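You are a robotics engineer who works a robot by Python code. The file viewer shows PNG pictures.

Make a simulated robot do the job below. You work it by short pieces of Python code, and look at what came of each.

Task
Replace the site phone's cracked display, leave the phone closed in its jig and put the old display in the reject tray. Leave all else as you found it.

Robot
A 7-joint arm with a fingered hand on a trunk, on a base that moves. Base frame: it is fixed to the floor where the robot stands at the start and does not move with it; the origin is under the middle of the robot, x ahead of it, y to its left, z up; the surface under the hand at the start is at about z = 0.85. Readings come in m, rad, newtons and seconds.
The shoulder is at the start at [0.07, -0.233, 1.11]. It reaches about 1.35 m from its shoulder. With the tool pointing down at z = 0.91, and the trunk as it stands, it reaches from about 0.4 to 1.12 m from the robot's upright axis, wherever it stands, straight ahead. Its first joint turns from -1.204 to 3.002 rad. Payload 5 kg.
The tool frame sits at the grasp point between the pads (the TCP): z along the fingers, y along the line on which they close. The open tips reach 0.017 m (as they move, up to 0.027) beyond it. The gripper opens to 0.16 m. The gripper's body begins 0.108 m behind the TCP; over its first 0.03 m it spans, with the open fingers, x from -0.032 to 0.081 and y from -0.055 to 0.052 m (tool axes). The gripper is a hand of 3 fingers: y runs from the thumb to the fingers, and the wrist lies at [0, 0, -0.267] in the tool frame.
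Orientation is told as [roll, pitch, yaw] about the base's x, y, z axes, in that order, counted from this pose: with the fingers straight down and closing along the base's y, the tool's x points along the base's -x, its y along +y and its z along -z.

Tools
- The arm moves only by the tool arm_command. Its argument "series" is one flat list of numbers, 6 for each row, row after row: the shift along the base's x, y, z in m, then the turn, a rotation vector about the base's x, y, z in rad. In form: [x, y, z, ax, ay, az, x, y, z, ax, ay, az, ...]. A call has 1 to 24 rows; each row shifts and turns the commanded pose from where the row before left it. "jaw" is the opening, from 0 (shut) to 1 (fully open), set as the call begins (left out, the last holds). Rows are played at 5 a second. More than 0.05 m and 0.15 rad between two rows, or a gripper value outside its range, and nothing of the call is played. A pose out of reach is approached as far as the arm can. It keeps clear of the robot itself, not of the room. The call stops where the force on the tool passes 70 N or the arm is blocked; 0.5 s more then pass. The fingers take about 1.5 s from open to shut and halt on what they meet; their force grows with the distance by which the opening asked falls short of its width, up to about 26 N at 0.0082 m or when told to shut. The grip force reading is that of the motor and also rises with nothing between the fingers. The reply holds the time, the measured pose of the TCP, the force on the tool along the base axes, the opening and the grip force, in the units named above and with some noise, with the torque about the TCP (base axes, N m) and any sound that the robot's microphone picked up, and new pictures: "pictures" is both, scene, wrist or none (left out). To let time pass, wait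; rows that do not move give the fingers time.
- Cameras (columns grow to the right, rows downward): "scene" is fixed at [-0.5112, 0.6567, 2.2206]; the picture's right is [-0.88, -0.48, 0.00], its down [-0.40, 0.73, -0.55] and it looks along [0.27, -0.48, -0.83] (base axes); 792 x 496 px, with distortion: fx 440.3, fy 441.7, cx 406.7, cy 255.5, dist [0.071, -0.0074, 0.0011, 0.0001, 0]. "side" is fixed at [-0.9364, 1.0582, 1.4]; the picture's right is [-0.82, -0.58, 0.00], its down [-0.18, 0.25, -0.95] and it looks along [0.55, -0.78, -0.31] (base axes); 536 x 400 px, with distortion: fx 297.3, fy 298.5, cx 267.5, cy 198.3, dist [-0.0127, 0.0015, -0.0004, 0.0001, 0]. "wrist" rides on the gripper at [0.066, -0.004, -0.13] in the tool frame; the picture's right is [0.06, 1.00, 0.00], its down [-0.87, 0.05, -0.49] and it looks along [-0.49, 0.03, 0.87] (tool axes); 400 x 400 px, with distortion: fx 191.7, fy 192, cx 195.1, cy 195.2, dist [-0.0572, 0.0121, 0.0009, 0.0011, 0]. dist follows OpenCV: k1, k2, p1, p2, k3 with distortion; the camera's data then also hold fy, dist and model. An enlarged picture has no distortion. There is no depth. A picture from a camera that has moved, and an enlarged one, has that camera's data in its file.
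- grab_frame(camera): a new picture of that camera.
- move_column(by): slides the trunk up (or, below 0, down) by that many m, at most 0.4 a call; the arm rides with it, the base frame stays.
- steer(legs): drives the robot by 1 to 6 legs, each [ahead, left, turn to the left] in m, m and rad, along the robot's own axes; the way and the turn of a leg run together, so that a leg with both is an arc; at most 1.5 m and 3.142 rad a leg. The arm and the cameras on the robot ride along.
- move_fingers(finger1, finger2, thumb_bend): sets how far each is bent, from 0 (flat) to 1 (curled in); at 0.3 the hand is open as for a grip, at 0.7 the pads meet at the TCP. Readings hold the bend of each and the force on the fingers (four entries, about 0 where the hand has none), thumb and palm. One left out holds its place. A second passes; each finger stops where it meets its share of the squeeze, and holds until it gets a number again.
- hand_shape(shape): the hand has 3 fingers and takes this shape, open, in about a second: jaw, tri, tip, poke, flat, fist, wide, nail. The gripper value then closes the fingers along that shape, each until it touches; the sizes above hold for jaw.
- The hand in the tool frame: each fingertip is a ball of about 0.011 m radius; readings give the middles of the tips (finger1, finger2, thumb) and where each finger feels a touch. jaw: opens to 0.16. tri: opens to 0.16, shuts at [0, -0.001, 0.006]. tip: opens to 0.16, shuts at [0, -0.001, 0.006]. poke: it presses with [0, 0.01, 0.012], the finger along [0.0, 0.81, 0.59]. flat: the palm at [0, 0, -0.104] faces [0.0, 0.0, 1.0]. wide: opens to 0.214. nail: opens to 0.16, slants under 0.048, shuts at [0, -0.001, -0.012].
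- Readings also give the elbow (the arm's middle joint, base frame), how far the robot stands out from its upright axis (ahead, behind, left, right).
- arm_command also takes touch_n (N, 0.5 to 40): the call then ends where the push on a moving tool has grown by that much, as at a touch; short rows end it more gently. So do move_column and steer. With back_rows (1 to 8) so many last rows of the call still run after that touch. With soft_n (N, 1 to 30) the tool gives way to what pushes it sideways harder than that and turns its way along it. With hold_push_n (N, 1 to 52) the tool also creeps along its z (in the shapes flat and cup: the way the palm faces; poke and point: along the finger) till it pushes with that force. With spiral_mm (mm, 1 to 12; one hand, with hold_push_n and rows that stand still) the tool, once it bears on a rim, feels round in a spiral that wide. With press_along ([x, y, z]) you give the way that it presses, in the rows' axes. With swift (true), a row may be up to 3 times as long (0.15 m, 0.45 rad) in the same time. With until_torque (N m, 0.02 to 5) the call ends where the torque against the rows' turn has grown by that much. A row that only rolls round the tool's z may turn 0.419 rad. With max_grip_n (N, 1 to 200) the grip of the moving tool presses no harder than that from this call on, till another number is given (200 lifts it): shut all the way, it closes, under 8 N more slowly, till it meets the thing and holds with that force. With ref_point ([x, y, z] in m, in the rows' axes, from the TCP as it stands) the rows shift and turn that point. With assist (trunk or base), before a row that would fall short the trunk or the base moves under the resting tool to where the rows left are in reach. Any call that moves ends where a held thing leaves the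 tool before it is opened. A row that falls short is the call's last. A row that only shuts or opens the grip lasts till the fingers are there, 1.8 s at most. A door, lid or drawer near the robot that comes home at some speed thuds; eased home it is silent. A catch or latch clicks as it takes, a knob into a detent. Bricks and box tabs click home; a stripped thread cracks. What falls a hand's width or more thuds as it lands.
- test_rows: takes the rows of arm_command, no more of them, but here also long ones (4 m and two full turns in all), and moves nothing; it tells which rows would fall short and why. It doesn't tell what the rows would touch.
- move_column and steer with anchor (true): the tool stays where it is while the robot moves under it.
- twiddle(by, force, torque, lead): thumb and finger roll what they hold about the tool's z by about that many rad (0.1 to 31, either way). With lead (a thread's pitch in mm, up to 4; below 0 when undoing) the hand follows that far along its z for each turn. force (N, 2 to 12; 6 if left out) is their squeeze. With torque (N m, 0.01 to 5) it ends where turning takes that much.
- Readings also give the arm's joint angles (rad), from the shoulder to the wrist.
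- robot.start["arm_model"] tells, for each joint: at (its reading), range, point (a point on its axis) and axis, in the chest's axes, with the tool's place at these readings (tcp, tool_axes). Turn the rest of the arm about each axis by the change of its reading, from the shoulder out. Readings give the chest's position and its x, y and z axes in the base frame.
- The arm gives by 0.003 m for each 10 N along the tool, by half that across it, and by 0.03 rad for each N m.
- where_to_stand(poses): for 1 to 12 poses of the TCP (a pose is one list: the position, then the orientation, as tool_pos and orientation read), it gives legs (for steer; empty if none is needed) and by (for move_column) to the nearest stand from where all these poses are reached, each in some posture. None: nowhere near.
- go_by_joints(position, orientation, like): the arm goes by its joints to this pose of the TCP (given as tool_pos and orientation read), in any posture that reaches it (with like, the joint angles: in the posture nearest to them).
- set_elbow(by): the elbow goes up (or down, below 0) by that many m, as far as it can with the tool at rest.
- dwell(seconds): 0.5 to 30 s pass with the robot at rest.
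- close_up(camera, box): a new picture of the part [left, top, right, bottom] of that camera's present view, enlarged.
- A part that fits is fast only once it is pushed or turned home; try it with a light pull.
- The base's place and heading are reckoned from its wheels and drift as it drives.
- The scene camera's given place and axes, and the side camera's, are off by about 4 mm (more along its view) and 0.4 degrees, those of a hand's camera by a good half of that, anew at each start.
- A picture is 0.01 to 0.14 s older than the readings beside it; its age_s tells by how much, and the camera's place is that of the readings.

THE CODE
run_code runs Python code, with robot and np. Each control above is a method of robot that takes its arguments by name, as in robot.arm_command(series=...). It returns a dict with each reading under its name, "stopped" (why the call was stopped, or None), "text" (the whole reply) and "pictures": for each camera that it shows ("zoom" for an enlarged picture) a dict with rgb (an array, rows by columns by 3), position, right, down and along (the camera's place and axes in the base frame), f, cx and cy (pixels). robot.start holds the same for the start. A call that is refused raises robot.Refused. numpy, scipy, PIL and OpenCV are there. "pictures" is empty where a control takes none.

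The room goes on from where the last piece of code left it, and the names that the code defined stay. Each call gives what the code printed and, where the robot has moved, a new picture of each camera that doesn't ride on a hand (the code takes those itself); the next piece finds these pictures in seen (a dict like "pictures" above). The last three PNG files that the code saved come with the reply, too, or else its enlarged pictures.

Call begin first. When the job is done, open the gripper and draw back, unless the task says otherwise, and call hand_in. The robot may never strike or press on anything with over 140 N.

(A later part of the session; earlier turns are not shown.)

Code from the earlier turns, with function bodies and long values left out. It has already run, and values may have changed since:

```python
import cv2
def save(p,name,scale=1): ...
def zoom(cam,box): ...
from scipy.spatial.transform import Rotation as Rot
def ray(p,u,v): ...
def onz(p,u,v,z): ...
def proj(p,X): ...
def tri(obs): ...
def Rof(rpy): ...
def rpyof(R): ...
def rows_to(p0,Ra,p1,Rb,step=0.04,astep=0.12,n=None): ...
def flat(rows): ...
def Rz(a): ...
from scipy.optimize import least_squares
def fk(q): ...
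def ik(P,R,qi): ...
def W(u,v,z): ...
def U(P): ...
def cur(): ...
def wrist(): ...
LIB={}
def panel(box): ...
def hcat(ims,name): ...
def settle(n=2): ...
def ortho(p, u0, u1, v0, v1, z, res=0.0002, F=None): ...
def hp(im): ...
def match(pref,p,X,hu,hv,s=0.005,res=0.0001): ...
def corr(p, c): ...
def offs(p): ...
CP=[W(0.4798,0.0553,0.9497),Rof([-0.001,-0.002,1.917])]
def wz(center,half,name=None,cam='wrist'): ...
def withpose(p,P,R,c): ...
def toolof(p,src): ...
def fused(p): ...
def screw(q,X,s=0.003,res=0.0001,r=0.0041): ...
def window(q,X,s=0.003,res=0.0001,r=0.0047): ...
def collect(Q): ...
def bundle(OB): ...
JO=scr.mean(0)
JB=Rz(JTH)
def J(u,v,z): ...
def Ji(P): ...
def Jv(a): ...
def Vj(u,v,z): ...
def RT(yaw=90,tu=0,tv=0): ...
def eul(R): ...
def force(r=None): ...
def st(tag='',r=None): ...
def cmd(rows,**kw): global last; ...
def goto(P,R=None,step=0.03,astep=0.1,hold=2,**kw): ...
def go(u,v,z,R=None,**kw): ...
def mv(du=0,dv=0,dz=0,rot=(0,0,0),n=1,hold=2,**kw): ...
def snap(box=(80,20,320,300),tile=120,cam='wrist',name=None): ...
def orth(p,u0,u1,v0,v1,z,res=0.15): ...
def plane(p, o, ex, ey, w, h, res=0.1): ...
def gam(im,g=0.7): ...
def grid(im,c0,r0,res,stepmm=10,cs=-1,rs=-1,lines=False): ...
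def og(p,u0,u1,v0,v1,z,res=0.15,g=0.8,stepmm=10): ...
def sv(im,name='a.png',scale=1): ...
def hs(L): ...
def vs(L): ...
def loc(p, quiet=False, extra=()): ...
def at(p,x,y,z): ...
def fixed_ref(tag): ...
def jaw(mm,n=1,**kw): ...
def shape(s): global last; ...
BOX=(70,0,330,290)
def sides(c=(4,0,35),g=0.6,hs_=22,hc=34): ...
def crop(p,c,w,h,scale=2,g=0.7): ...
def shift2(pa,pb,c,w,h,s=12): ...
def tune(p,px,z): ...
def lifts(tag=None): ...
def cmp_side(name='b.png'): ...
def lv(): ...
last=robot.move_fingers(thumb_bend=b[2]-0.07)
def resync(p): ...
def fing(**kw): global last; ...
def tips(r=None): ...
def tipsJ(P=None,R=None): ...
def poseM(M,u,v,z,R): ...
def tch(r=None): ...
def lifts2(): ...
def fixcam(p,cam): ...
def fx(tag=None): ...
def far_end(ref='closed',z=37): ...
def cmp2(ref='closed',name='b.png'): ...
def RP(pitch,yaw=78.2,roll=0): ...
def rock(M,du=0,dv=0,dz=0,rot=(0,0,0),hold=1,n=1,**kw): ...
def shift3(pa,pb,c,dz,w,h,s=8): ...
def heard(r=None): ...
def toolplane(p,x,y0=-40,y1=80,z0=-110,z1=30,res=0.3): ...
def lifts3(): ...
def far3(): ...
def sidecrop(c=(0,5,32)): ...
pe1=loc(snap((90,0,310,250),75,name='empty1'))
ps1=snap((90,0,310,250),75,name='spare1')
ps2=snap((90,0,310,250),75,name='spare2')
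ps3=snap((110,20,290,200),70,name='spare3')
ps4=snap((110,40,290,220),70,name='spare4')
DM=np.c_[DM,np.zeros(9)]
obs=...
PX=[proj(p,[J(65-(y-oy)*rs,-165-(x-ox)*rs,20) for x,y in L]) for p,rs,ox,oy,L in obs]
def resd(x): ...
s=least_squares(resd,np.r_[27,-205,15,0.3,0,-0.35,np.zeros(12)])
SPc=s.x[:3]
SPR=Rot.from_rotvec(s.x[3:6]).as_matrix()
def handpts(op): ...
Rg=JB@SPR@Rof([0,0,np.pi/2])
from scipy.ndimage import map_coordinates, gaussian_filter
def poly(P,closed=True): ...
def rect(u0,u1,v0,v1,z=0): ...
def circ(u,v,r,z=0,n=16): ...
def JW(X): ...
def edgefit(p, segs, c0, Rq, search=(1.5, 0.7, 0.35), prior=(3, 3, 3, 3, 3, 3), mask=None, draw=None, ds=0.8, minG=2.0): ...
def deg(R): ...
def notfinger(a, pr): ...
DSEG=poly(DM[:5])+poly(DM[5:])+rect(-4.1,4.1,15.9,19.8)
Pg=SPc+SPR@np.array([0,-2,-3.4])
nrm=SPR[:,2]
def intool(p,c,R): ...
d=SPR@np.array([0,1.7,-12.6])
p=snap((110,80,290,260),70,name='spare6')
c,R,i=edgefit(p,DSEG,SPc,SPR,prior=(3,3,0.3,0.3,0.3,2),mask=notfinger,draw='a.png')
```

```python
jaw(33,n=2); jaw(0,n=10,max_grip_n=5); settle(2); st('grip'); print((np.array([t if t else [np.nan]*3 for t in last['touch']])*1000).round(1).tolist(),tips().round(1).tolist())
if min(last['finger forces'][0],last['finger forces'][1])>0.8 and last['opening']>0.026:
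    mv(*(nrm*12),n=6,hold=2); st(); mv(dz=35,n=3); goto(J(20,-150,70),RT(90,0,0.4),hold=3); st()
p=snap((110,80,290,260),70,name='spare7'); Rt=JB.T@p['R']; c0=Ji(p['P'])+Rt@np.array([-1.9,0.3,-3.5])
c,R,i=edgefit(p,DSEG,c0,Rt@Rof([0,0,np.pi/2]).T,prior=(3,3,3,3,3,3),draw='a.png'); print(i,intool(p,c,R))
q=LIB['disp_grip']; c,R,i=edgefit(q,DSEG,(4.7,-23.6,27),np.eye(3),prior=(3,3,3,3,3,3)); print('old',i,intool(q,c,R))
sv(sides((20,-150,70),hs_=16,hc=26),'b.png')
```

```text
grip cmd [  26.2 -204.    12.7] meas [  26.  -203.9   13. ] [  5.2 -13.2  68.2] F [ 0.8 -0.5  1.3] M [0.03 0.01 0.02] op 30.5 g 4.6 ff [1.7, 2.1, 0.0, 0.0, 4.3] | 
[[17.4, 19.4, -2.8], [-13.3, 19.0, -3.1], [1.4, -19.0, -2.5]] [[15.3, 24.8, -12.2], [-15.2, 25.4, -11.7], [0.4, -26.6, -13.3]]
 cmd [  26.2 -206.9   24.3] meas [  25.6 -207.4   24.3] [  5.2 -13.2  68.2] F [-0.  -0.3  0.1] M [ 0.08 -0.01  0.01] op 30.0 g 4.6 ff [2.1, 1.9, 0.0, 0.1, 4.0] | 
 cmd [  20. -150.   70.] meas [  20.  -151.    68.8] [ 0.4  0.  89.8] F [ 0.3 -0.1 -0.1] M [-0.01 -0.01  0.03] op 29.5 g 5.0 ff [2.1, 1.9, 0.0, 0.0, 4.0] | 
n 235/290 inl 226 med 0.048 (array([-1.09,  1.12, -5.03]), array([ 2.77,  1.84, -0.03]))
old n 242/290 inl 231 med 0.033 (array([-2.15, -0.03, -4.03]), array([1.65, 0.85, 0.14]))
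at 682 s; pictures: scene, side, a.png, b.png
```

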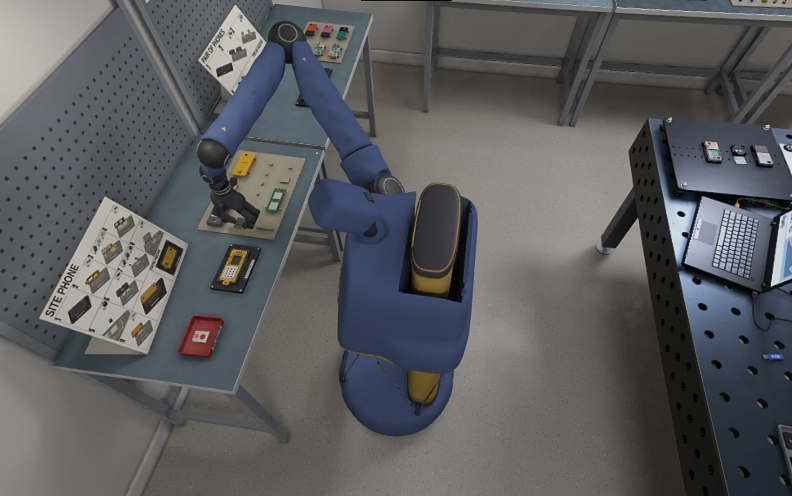

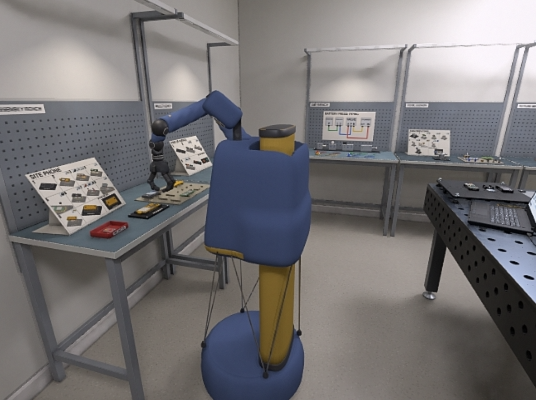

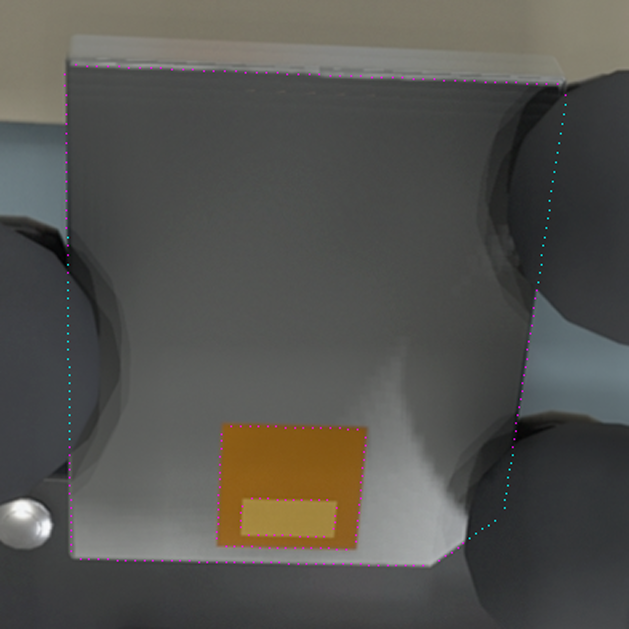

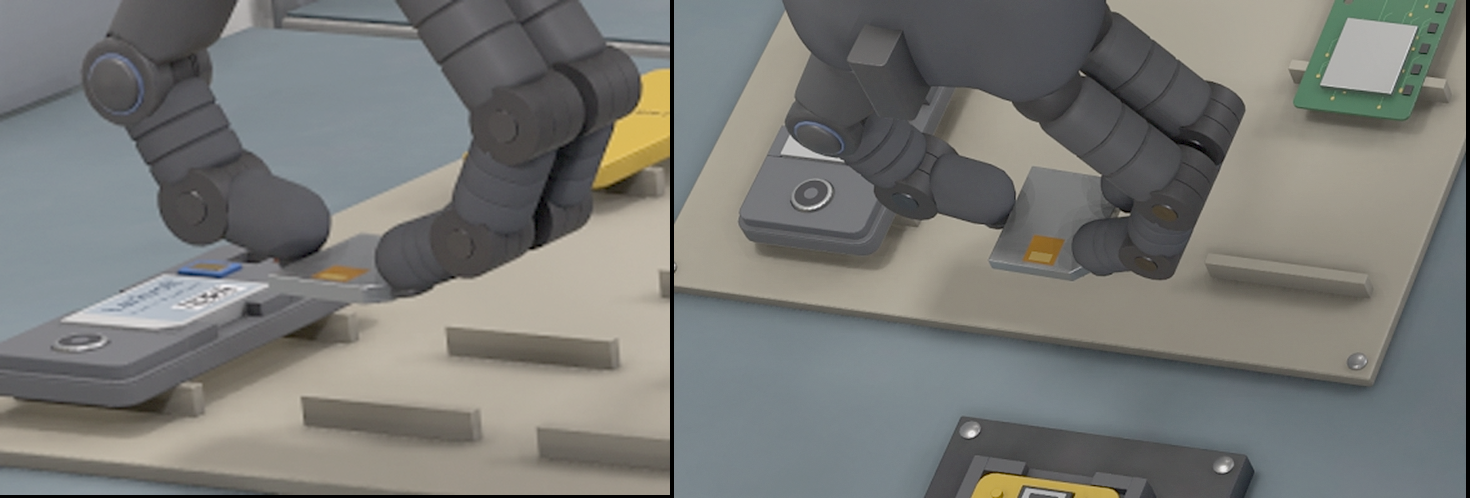

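```python
# shell model from the empty pocket picture
POCK=[(np.array(a,float),np.array(b,float)) for a,b in [((-15,-46,0),(23.6,-46,0)),((23.6,-46,0),(23.6,-33.6,0)),((23.6,-11.8,0),(23.6,0.6,0)),((23.6,0.6,0),(-9.5,0.6,0)),((-15,-46,0),(-15,-33.8,0)),((-15,-11.9,0),(-15,-5.2,0))]]
SHO=[(np.array(a,float),np.array(b,float)) for a,b in [((32.1,-56,0),(32.1,20,0)),((-23.8,-56,0),(-23.8,20,0)),((-16,-63.6,0),(24,-63.6,0))]]
c,R,i=edgefit(pe1,POCK,(0,0,24.7),np.eye(3),search=(0.6,0.35),prior=(3,3,0.01,0.01,0.01,3)); print('pocket',c.round(2),deg(R),i); PKc=c+R@np.array([4.3,-22.7,0]); PKyaw=deg(R)[2]; print(PKc,PKyaw)
HD=4.0
def meas_disp(draw=None,name=None):
    p=loc(snap((70,40,330,290),90,name=name),quiet=True); Rt=JB.T@p['R']; c0=Ji(p['P'])+Rt@np.array([-1.6,1.1,-HD])
    c,R,i=edgefit(p,DSEG,c0,Rt@Rof([0,0,np.pi/2]).T,prior=(3,3,0.01,1,1,3),draw=draw)
    e=np.array([PKc[0]-c[0],PKc[1]-c[1],PKyaw-deg(R)[2]]); print('tool',Ji(p['P']).round(2),'disp',c.round(2),deg(R),i,'err',e.round(2)); return e,p
go(5.3,-24.3,60,RT(90,0,0.4)); go(5.3,-24.3,36,step=0.008); go(5.3,-24.3,29,step=0.0035,hold=3)
e,p=meas_disp(); st()
sv(gam(p['rgb'][300:950,250:950],0.8),'a.png',1.3); sv(sides((0,-20,30),hs_=16,hc=26),'b.png')
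```

```text
pocket [-0.16  0.   24.7 ] [-0.   -0.    0.23] n 133/142 inl 124 med 0.067
[  4.2355 -22.6802  24.7005] 0.23
tool [  5.91 -25.62  28.94] disp [  5.26 -24.31  32.94] [ 1.2  -1.88 -0.34] n 241/290 inl 180 med 0.075 err [-1.02  1.63  0.57]
 cmd [  5.3 -24.3  29. ] meas [  5.5 -26.4  28.9] [ 0.4  0.  89.8] F [-0.1  0.3 -0.4] M [-0.01 -0.02 -0.01] op 30.0 g 4.9 ff [1.7, 2.3, 0.1, 0.0, 3.6] |
at 686 s; pictures: scene, side, a.png, b.png
```

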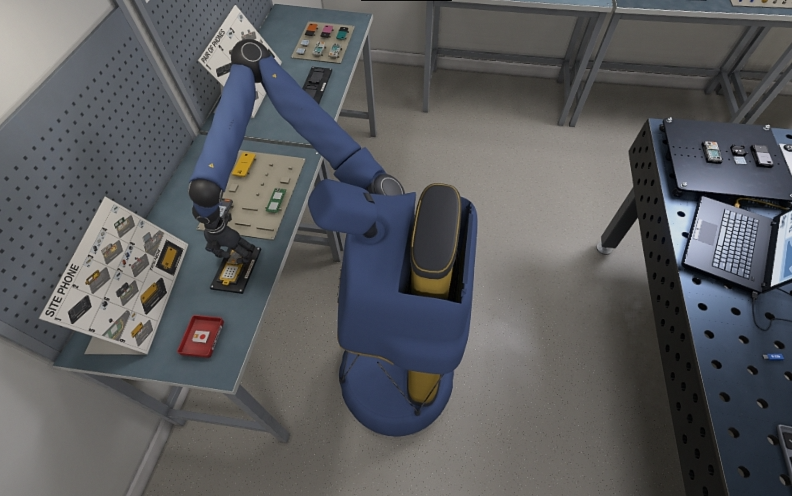

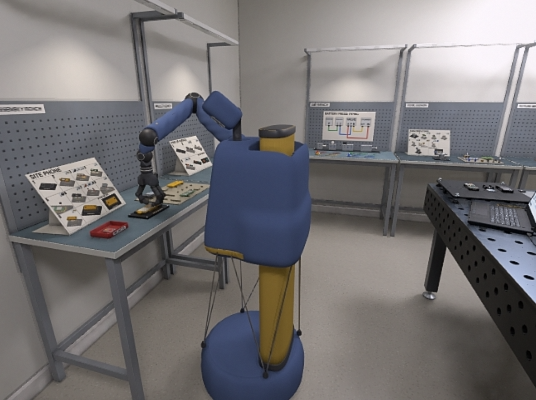

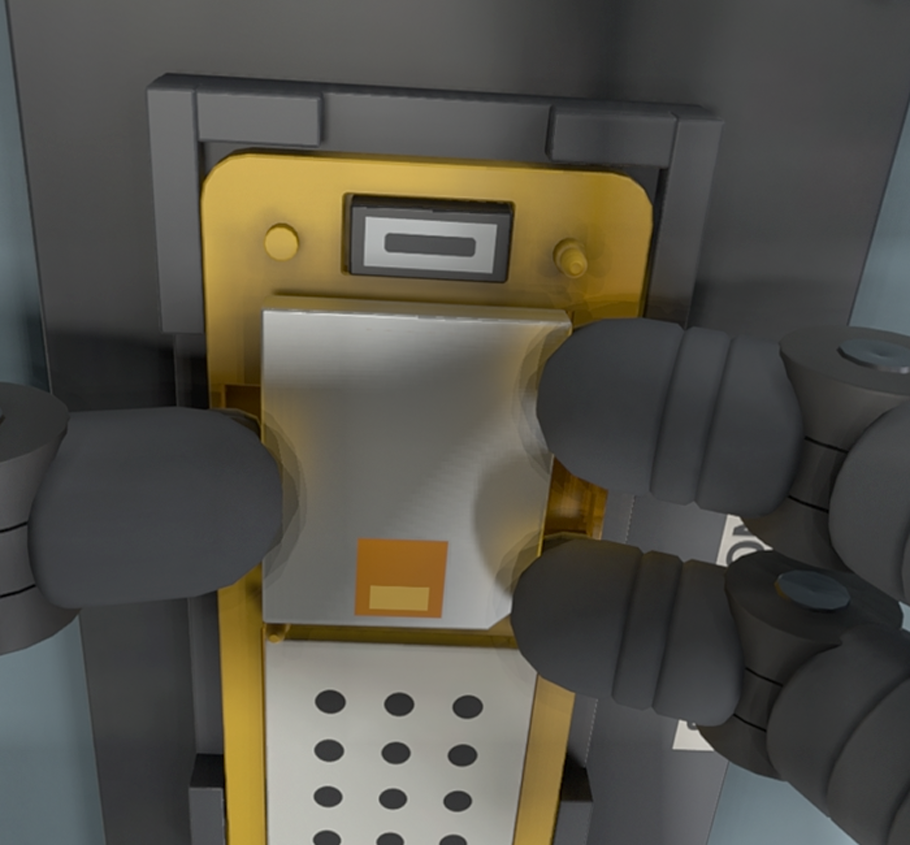

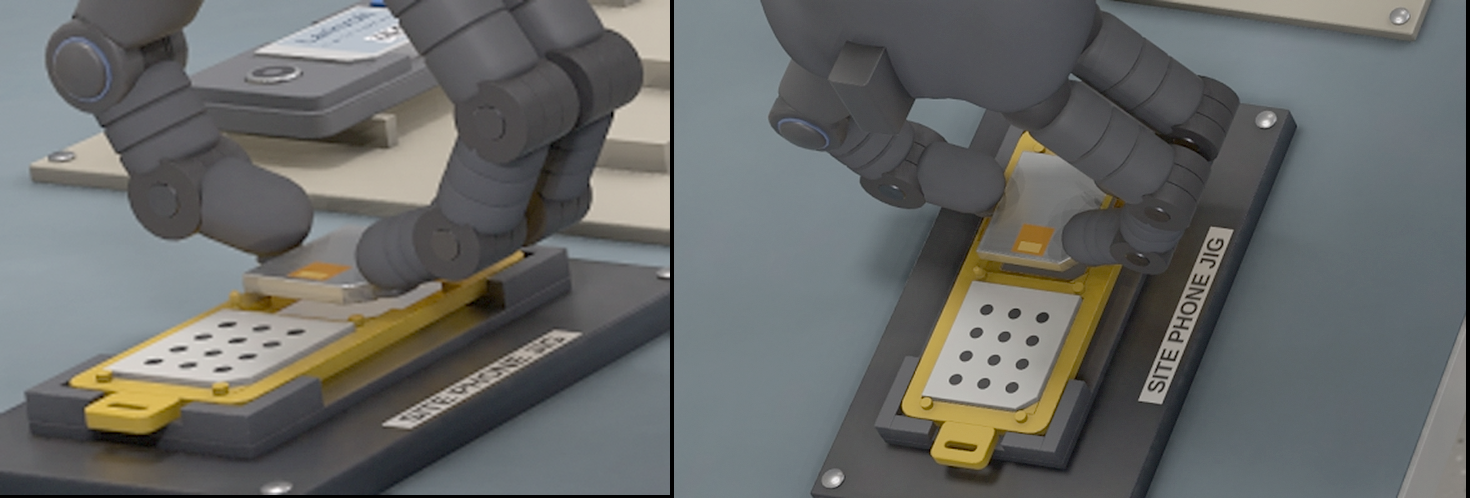

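```python
import inspect
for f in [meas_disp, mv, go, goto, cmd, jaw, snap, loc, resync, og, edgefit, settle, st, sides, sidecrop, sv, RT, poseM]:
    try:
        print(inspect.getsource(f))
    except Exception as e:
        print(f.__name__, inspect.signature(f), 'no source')
err,p=meas_disp()
print(err)
```

```text
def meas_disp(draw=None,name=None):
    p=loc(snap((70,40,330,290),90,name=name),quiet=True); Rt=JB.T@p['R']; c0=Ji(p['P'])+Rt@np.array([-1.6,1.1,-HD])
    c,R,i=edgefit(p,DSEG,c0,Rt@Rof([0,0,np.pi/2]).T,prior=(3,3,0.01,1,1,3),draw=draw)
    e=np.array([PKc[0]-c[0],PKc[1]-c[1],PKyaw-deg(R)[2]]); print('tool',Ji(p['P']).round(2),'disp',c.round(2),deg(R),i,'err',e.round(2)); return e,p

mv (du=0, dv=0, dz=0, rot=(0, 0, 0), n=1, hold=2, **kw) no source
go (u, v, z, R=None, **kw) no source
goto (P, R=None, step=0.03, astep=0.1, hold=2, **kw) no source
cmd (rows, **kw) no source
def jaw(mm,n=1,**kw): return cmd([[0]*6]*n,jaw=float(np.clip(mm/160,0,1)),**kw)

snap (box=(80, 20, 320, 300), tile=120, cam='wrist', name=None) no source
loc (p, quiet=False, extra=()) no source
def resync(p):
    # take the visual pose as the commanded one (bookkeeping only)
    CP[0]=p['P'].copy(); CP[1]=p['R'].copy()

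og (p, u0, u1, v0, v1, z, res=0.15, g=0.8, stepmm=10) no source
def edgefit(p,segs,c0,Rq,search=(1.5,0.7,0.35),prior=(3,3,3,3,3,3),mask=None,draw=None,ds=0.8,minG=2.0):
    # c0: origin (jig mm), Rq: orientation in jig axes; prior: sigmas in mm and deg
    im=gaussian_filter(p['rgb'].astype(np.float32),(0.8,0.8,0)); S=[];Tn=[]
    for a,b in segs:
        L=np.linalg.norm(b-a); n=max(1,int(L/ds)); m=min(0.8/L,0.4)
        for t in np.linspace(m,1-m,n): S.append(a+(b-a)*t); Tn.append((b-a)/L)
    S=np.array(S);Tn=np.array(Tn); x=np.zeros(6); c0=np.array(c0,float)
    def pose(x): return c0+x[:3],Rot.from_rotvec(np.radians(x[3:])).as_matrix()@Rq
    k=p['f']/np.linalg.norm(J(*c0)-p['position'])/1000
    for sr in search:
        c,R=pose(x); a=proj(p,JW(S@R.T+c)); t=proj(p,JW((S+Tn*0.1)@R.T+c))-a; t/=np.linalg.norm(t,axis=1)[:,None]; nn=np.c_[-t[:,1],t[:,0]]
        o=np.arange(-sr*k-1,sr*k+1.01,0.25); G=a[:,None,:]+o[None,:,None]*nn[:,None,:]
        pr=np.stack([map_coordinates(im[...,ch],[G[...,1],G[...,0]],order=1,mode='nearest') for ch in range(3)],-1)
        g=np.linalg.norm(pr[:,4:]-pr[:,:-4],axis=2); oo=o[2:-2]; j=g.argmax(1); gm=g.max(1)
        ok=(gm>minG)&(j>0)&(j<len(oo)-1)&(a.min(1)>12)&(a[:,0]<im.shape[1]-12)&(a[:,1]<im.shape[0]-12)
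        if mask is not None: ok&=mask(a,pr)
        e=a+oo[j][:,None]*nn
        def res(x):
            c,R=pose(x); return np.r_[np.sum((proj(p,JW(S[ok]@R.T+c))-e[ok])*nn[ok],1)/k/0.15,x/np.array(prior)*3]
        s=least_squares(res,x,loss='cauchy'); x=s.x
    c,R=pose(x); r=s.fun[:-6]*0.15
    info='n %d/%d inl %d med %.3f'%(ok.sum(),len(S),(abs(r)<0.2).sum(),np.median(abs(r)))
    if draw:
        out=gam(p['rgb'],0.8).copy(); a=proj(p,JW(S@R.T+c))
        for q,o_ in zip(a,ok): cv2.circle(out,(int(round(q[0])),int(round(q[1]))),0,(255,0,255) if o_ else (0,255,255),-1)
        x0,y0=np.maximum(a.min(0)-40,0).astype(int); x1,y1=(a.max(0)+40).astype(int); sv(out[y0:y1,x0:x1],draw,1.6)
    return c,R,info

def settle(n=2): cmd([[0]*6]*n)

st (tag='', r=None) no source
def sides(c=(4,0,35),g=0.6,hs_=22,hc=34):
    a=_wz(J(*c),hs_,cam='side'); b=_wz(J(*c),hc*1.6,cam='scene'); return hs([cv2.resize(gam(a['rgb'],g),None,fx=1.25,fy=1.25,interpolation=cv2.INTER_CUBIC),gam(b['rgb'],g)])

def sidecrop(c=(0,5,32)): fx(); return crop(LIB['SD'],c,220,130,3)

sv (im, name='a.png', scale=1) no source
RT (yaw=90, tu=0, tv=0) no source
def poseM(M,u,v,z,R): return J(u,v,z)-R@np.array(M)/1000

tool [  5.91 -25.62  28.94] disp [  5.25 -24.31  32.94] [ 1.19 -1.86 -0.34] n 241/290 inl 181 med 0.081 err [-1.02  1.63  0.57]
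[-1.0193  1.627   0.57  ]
at 686 s; pictures: 1897_zoom.png, 1898_zoom.png, 1899_zoom.png
```

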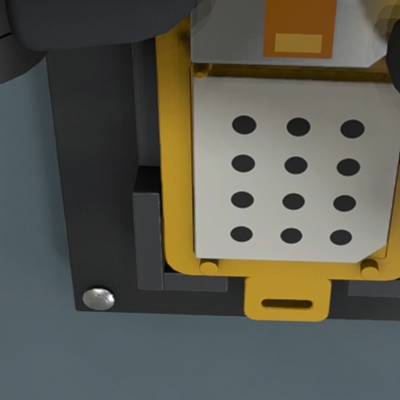

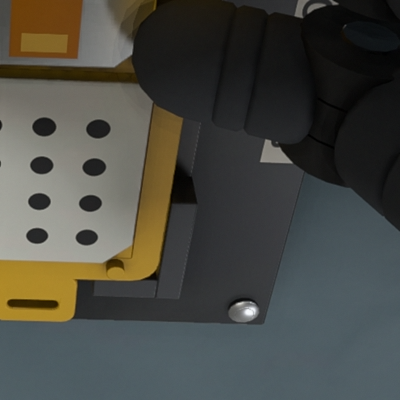

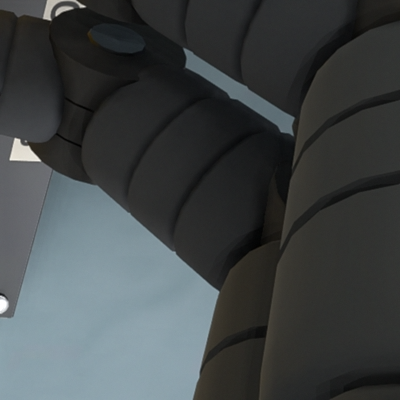

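```python
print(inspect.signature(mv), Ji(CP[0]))
mv(err[0],err[1],4,rot=(0,0,err[2]),hold=1)
mv(0,0,-4,hold=2)
st()
err,p=meas_disp(draw='a.png')
print(Ji(CP[0]))
sv(p['rgb'],'b.png',0.8)
```

```text
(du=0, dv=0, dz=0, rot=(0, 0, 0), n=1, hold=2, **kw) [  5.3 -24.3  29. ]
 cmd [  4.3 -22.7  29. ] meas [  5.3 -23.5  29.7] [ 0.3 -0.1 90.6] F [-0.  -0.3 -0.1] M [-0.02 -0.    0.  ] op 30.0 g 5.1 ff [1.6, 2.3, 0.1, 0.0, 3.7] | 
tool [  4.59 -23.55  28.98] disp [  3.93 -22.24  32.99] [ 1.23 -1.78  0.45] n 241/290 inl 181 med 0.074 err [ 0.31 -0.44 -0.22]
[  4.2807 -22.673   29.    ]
at 687 s; pictures: scene, side, a.png, b.png
```

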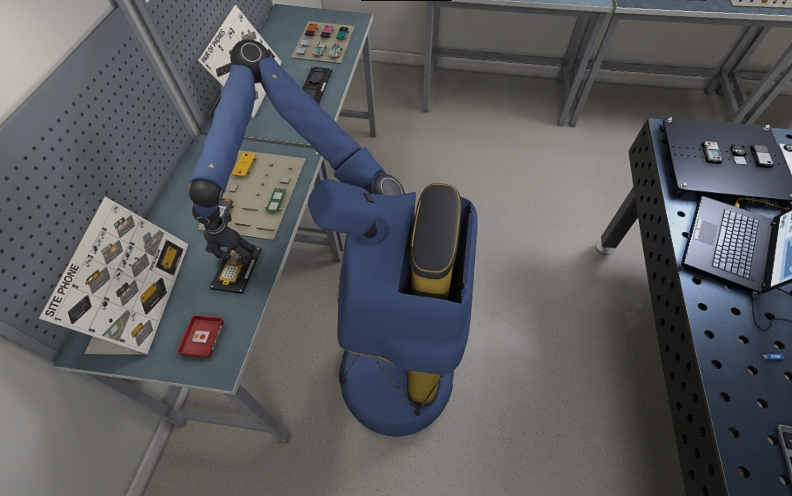

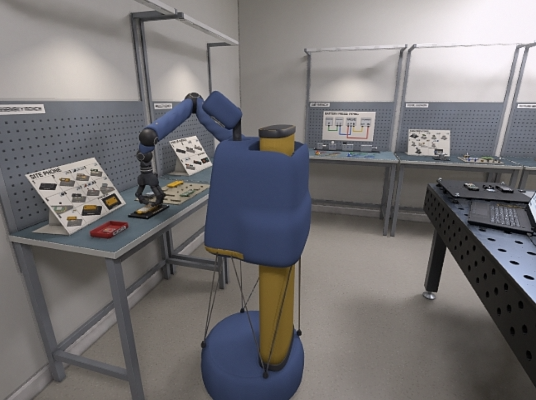

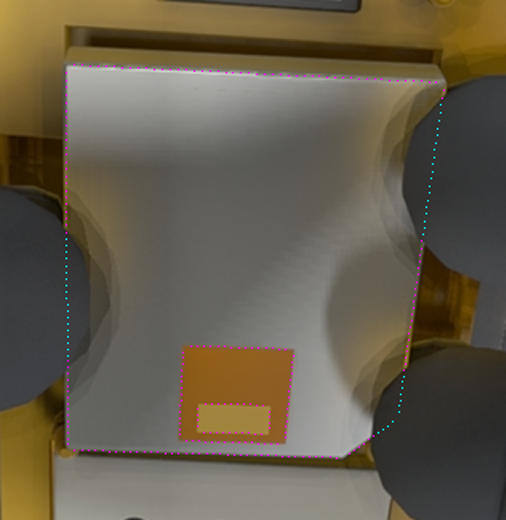

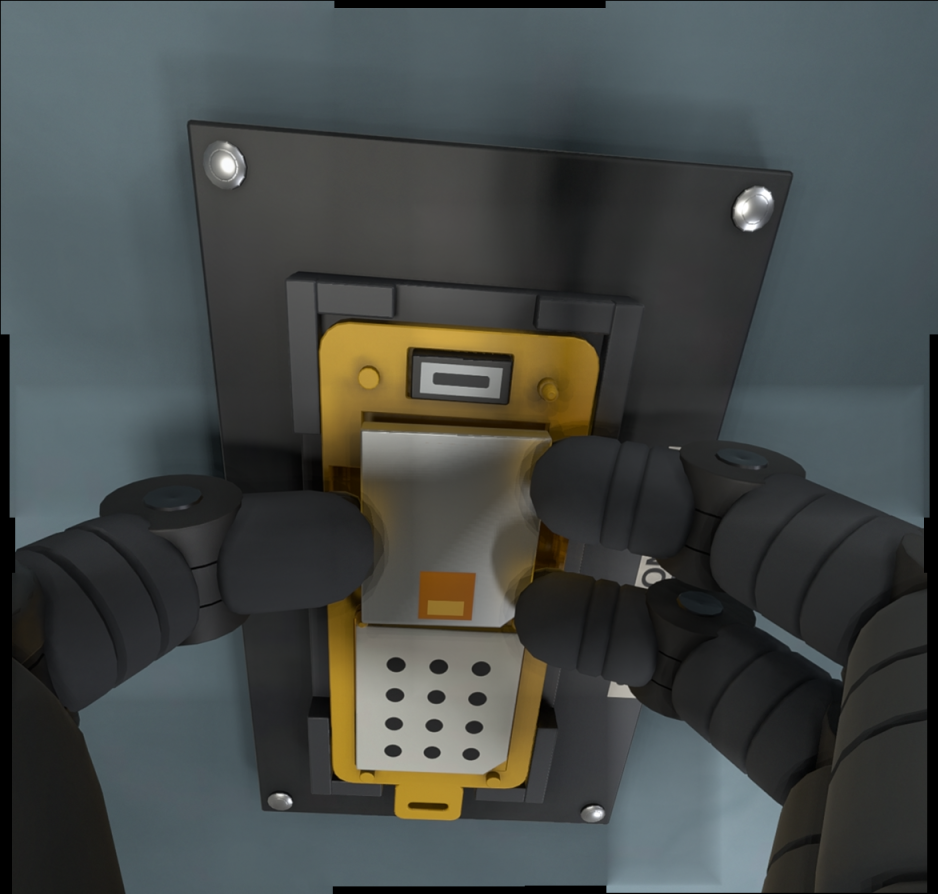

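```python
mv(err[0]*0.7,err[1]*0.7,3,rot=(0,0,err[2]*0.7),hold=1)
mv(0,0,-5,hold=2)
st()
err,p=meas_disp(draw='a.png')
print(Ji(CP[0]))
```

```text
cmd [  4.5 -23.   27. ] meas [  5.6 -24.   25.5] [ 0.3 -0.1 90.6] F [ 0.1  0.3 -0.7] M [-0.03  0.02  0.05] op 30.0 g 5.4 ff [1.5, 2.4, 0.1, 0.0, 3.7] | 
tool [  4.7  -23.92  26.65] disp [  4.04 -22.61  30.66] [ 1.24 -1.78  0.42] n 241/290 inl 180 med 0.056 err [ 0.2  -0.07 -0.19]
[  4.4949 -22.9843  27.    ]
at 689 s; pictures: scene, side, a.png
```

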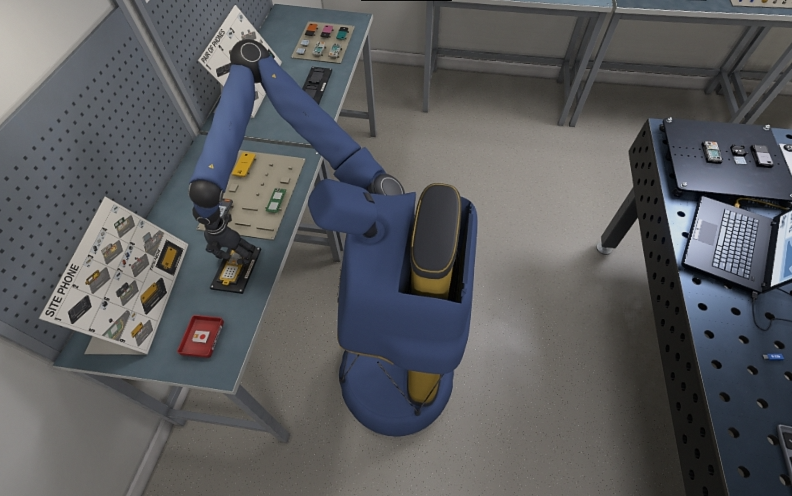

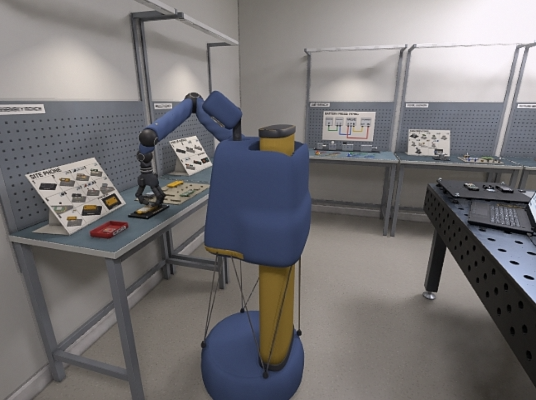

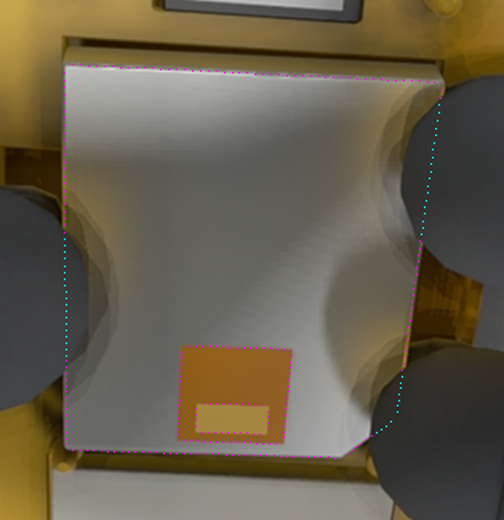

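```python
mv(0.15,0,-4,rot=(0,0,-0.1),n=8,hold=2,touch_n=1.2)
st()
err,p=meas_disp(draw='a.png')
print(Ji(CP[0]))
```

```text
cmd [  3.9 -25.3  23.9] meas [  3.9 -25.3  23.9] [ 0.5 -0.1 90.6] F [-0.8  0.6  0.9] M [-0.07  0.02  0.01] op 29.5 g 5.3 ff [2.8, 2.2, 0.0, 0.0, 3.8] | stopped in row 8: the force on the tool changed by as much as was asked; the commanded pose now lies on the row's line, as far along as the tool got
tool [  4.86 -24.02  23.65] disp [  4.18 -22.84  27.66] [ 0.23 -2.01  0.59] n 239/290 inl 189 med 0.081 err [ 0.06  0.16 -0.36]
[  3.9201 -25.3108  23.9   ]
at 691 s; pictures: scene, side, a.png
```

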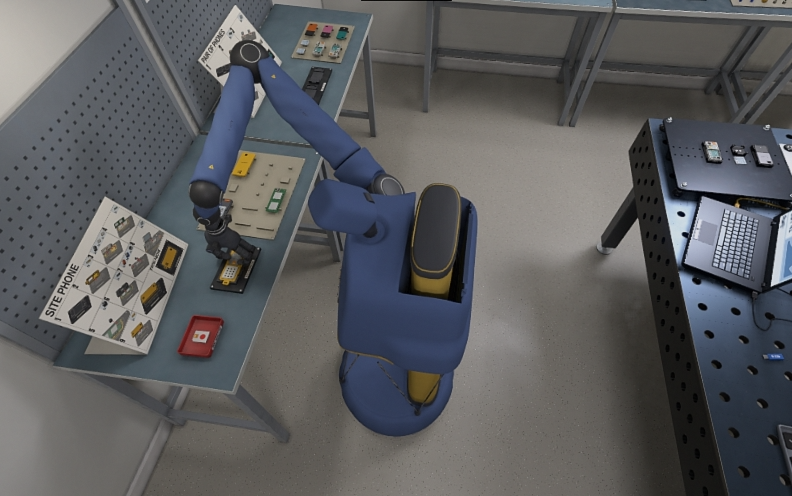

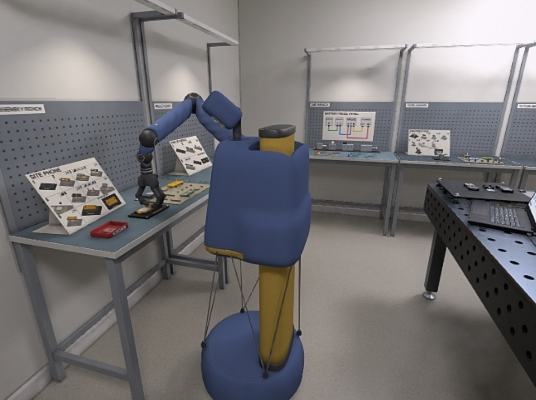

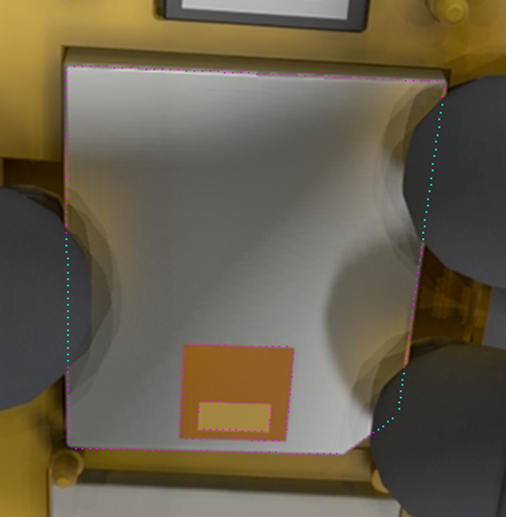

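```python
resync(p); CP[0]=J(4.6,-23.1,23.8); CP[1]=RT(90,0,0.4)@np.eye(3) if False else CP[1]
mv(0,0,0.6,hold=1)
jaw(35,4); st('open')
mv(0,0,12,n=4,hold=2); st('up')
p=loc(snap((70,40,330,290),90,name='newdisp1'))
for k in ['disp1','disp2','disp_side']:
    print(k, Ji(LIB[k]['P']).round(1) if 'P' in LIB[k] else None)
sv(hs([og(p,-30,38,-66,10,26.7,res=0.12),og(LIB['disp1'],-30,38,-66,10,26.7,res=0.12)]),'a.png')
```

```text
open cmd [  4.6 -23.1  24.4] meas [  5.2 -24.   24.6] [ 0.3 -0.1 90.6] F [-0.  -0.  -0.1] M [-0.03  0.   -0.01] op 33.1 g 0.0 ff [0.1, 0.0, 0.1, 0.0, 0.1] | 
up cmd [  4.6 -23.1  36.4] meas [  5.1 -23.   36.5] [ 0.3 -0.1 90.6] F [ 0.2 -0.3  0.1] M [0.01 0.07 0.02] op 33.1 g 0.0 ff [0.0, 0.0, 0.0, 0.1, 0.0] | 
loc [5, 6, 7, 8] rms mm 0.03 tool [  4.76 -23.92  36.32] [ 0.44 -0.08 90.57] cmd [  4.6 -23.1  36.4] [ 0.48 -0.09 90.55]
disp1 [ 4.8 30.5 70.2]
disp2 [  4.2 -10.6  59.8]
disp_side [11.3 -9.2 76.1]
at 694 s; pictures: scene, side, a.png
```

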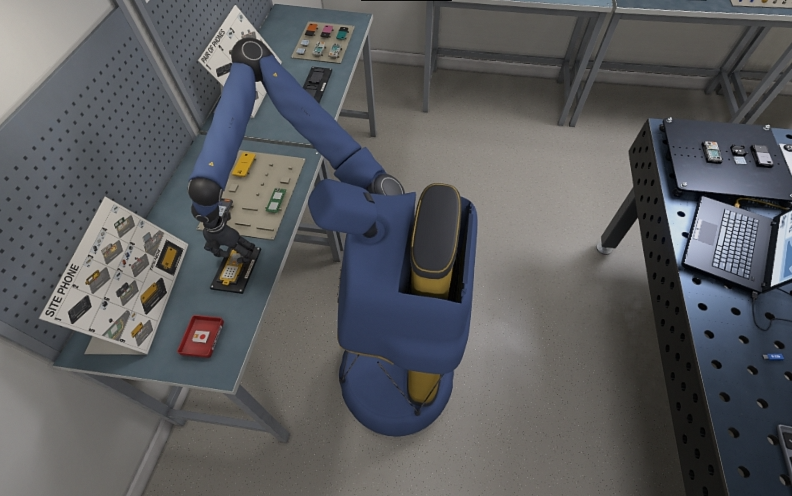

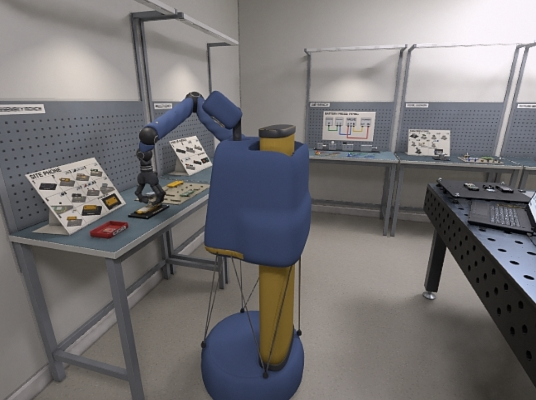

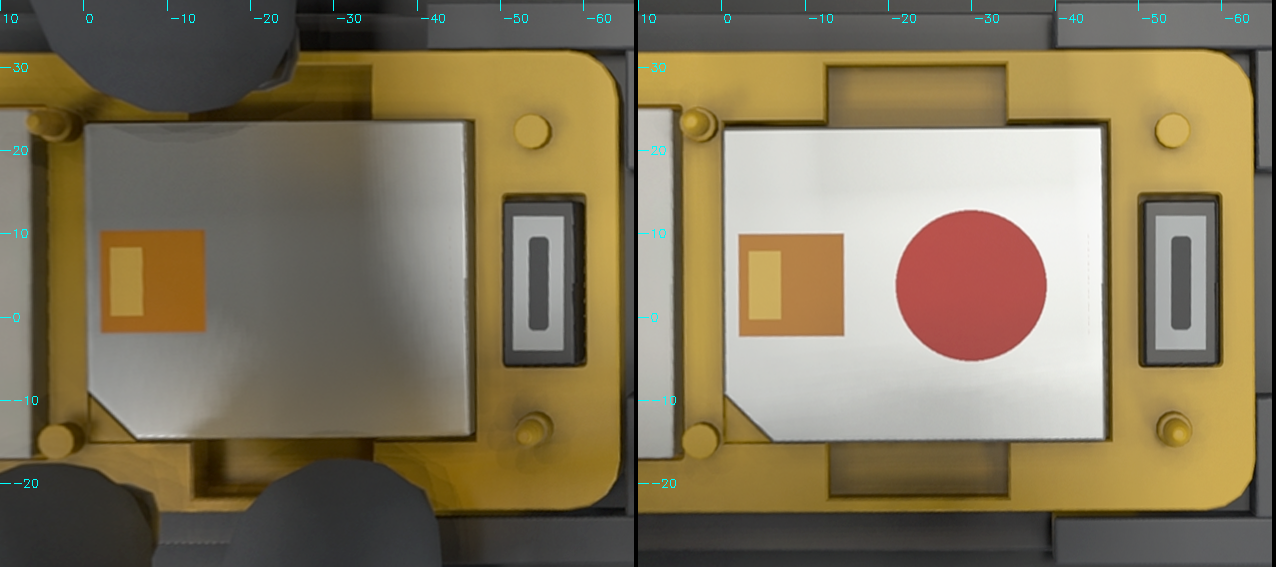

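```python
go(4.6,-23,70,step=0.02)
jaw(100,5)
ref=LIB['disp1']; goto(ref['P'],ref['R']); p1=loc(snap(BOX,90,name='newdisp2'))
ref=LIB['disp_side']; print(eul(ref['R']) if True else 0); goto(ref['P'],ref['R'],hold=3); p2=loc(snap((60,0,340,300),90,name='newdisp_side'))
sv(vs([hs([og(p1,-30,38,-66,10,26.7,res=0.12),og(LIB['disp1'],-30,38,-66,10,26.7,res=0.12)]),hs([og(p2,-30,38,-66,10,26.7,res=0.12),og(LIB['disp_side'],-30,38,-66,10,26.7,res=0.12)])]),'a.png')
sv(p2['rgb'],'b.png',0.8)
```

```text
loc [3, 4, 5, 7, 8] rms mm 0.04 tool [ 4.59 30.2  69.65] [-0.06 -0.14 90.07] cmd [ 4.82 30.46 70.2 ] [-0.19 -0.11 90.29]
[ -0.3801 -34.8656   0.2245]
loc [3, 4, 6, 8] rms mm 0.13 tool [ 10.93 -10.75  75.31] [ -0.26 -34.83  -0.07] cmd [11.27 -9.22 76.09] [ -0.38 -34.87   0.22]
at 702 s; pictures: scene, side, a.png, b.png
```

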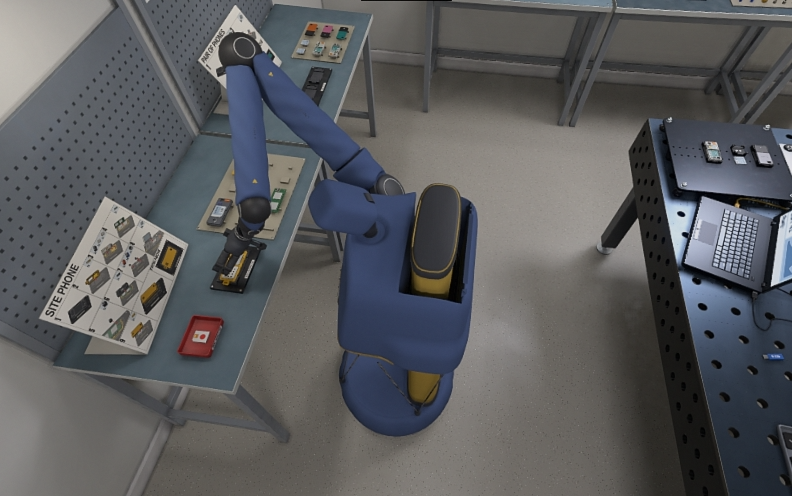

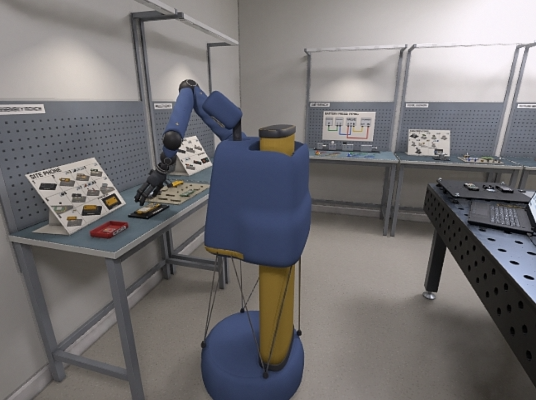

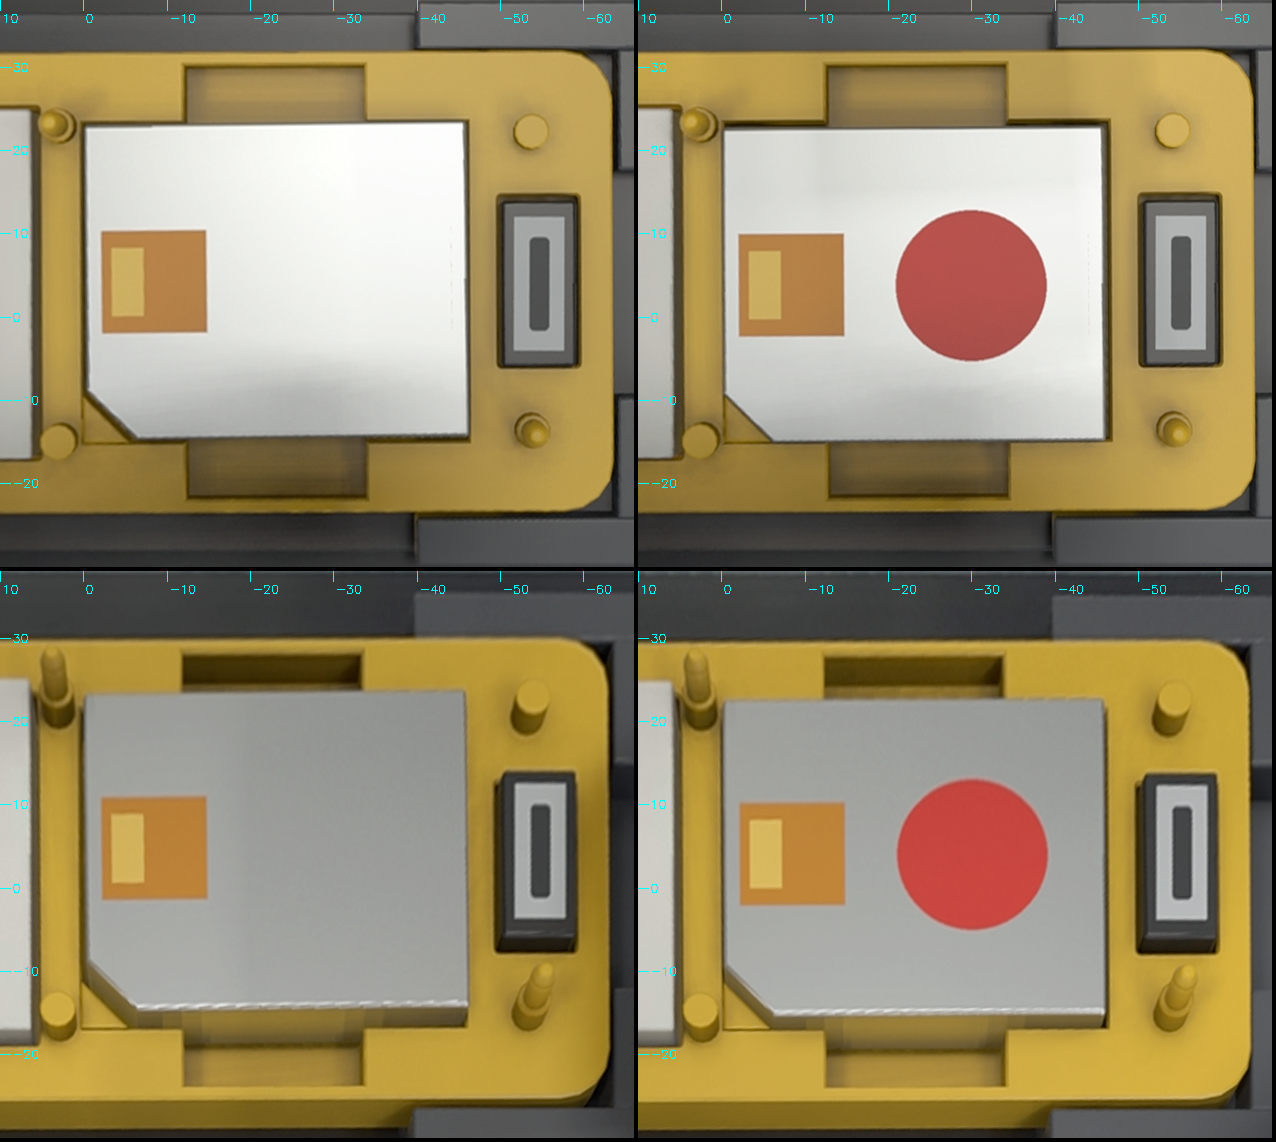

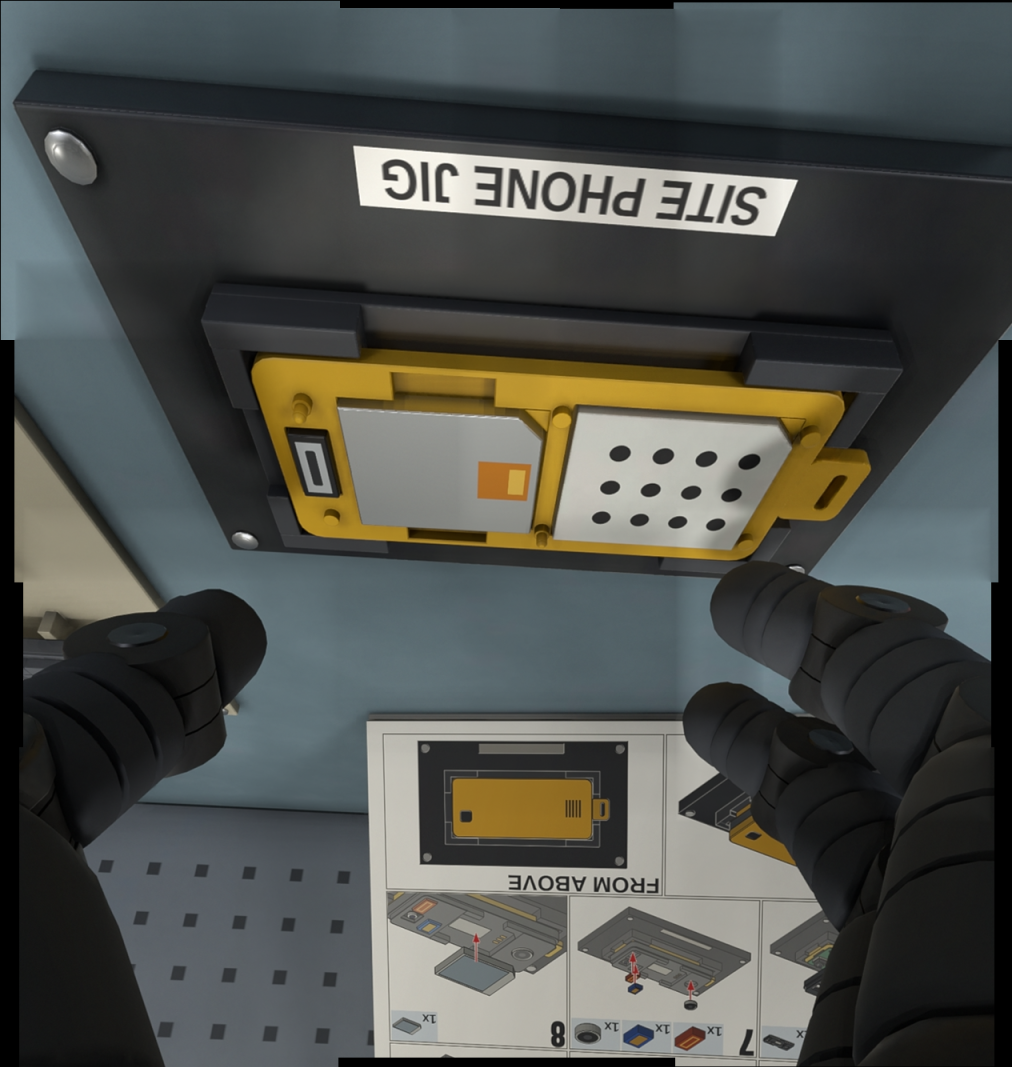

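```python
def tri_disp(pa,pb):
    out=[]
    for z in (26.0,26.7,27.4):
        r=[]
        for q in (pa,pb):
            c,R,i=edgefit(q,DSEG,np.array([4.2,-22.9,z]),np.eye(3),prior=(3,3,0.001,0.001,0.001,3)); r.append((c,deg(R),i))
        print(z,r[0][0].round(2),r[0][1],r[0][2],'|',r[1][0].round(2),r[1][1],r[1][2]); out.append((z,r[1][0][0]-r[0][0][0]))
    o=np.array(out); k=np.polyfit(o[:,1],o[:,0],1); print('z',k[1])
print('old'); tri_disp(LIB['disp1'],LIB['disp_side'])
print('new'); tri_disp(p1,p2)
for nm,q in [('old',LIB['disp1']),('olds',LIB['disp_side']),('new',p1),('news',p2)]:
    c,R,i=edgefit(q,DSEG,np.array([4.2,-22.9,26.7]),np.eye(3),prior=(3,3,3,3,3,3)); print(nm,c.round(2),deg(R),i, Ji(q['position']).round(1))
sv(np.zeros((8,8,3),np.uint8),'a.png')
```

```text
old
26.0 [  3.91 -22.97  26.  ] [-0.   -0.    0.33] n 290/290 inl 283 med 0.097 | [  4.65 -23.17  26.  ] [ 0.   -0.   -0.06] n 274/290 inl 223 med 0.098
26.7 [  4.   -23.12  26.7 ] [-0.  -0.   0.6] n 270/290 inl 190 med 0.121 | [  3.82 -23.13  26.7 ] [ 0.   -0.   -0.07] n 290/290 inl 239 med 0.100
27.4 [  4.09 -23.28  27.4 ] [-0.   -0.    0.75] n 214/290 inl 166 med 0.093 | [  3.13 -23.18  27.4 ] [ 0.    0.   -0.18] n 279/290 inl 217 med 0.101
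z 26.592122021822934
new
26.0 [  4.4  -23.06  26.  ] [-0.   -0.    0.72] n 290/290 inl 288 med 0.077 | [  5.52 -23.14  26.  ] [ 0.   -0.    0.48] n 268/290 inl 224 med 0.089
26.7 [  4.4  -23.15  26.7 ] [-0.   -0.    0.62] n 288/290 inl 196 med 0.135 | [  4.69 -23.1   26.7 ] [ 0.   -0.    0.33] n 288/290 inl 241 med 0.097
27.4 [  4.55 -23.34  27.4 ] [-0. -0.  1.] n 219/290 inl 178 med 0.086 | [  3.97 -23.13  27.4 ] [0.   0.   0.22] n 286/290 inl 214 med 0.117
z 26.927593829129492
old [  3.89 -22.96  25.27] [ 0.68 -0.04  0.34] n 290/290 inl 285 med 0.048 [  7.9 -33.9 198. ]
olds [  3.95 -23.17  26.55] [ 0.48 -0.39  0.31] n 290/290 inl 256 med 0.086 [-114.4  -12.   144.4]
new [  4.38 -23.05  25.48] [0.55 0.07 0.75] n 290/290 inl 289 med 0.072 [  7.7 -34.2 197.4]
news [  4.83 -23.14  26.49] [ 0.56 -0.54  0.76] n 290/290 inl 258 med 0.087 [-114.7  -13.1  143.7]
at 702 s; pictures: a.png
```

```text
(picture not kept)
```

```python
go(4.2,-22.7,80,RT(90,0,0))
shape('jaw'); jaw(2,8,max_grip_n=5); st()
go(4.2,-22.7,50,RT(90,0,0),hold=3)
print(tips())
p=loc(snap(BOX,130)); print(tipsJ(p['P'],p['R']))
sv(p['rgb'],'a.png')
```

```text
cmd [  4.2 -22.7  80. ] meas [  3.2 -22.8  78.9] [ 0.  -0.1 89.7] F [-0. -0.  0.] M [ 0.03 -0.    0.01] op 0.0 g 5.0 ff [0.1, 0.0, 0.0, 0.0, 0.0] | 
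[[ 15.    5.1   5.8]
 [-14.6   4.5   5.5]
 [  0.1  -8.5   3.2]]
loc [5, 6, 7, 8] rms mm 0.05 tool [  4.42 -23.79  48.96] [ 0.   -0.1  89.68] cmd [  4.2 -22.7  50. ] [ 0.  0. 90.]
[[ -0.7613 -38.7479  43.1347]
 [  0.0025  -9.1523  43.4838]
 [ 12.9211 -23.9278  45.7585]]
at 715 s; pictures: scene, side, a.png
```

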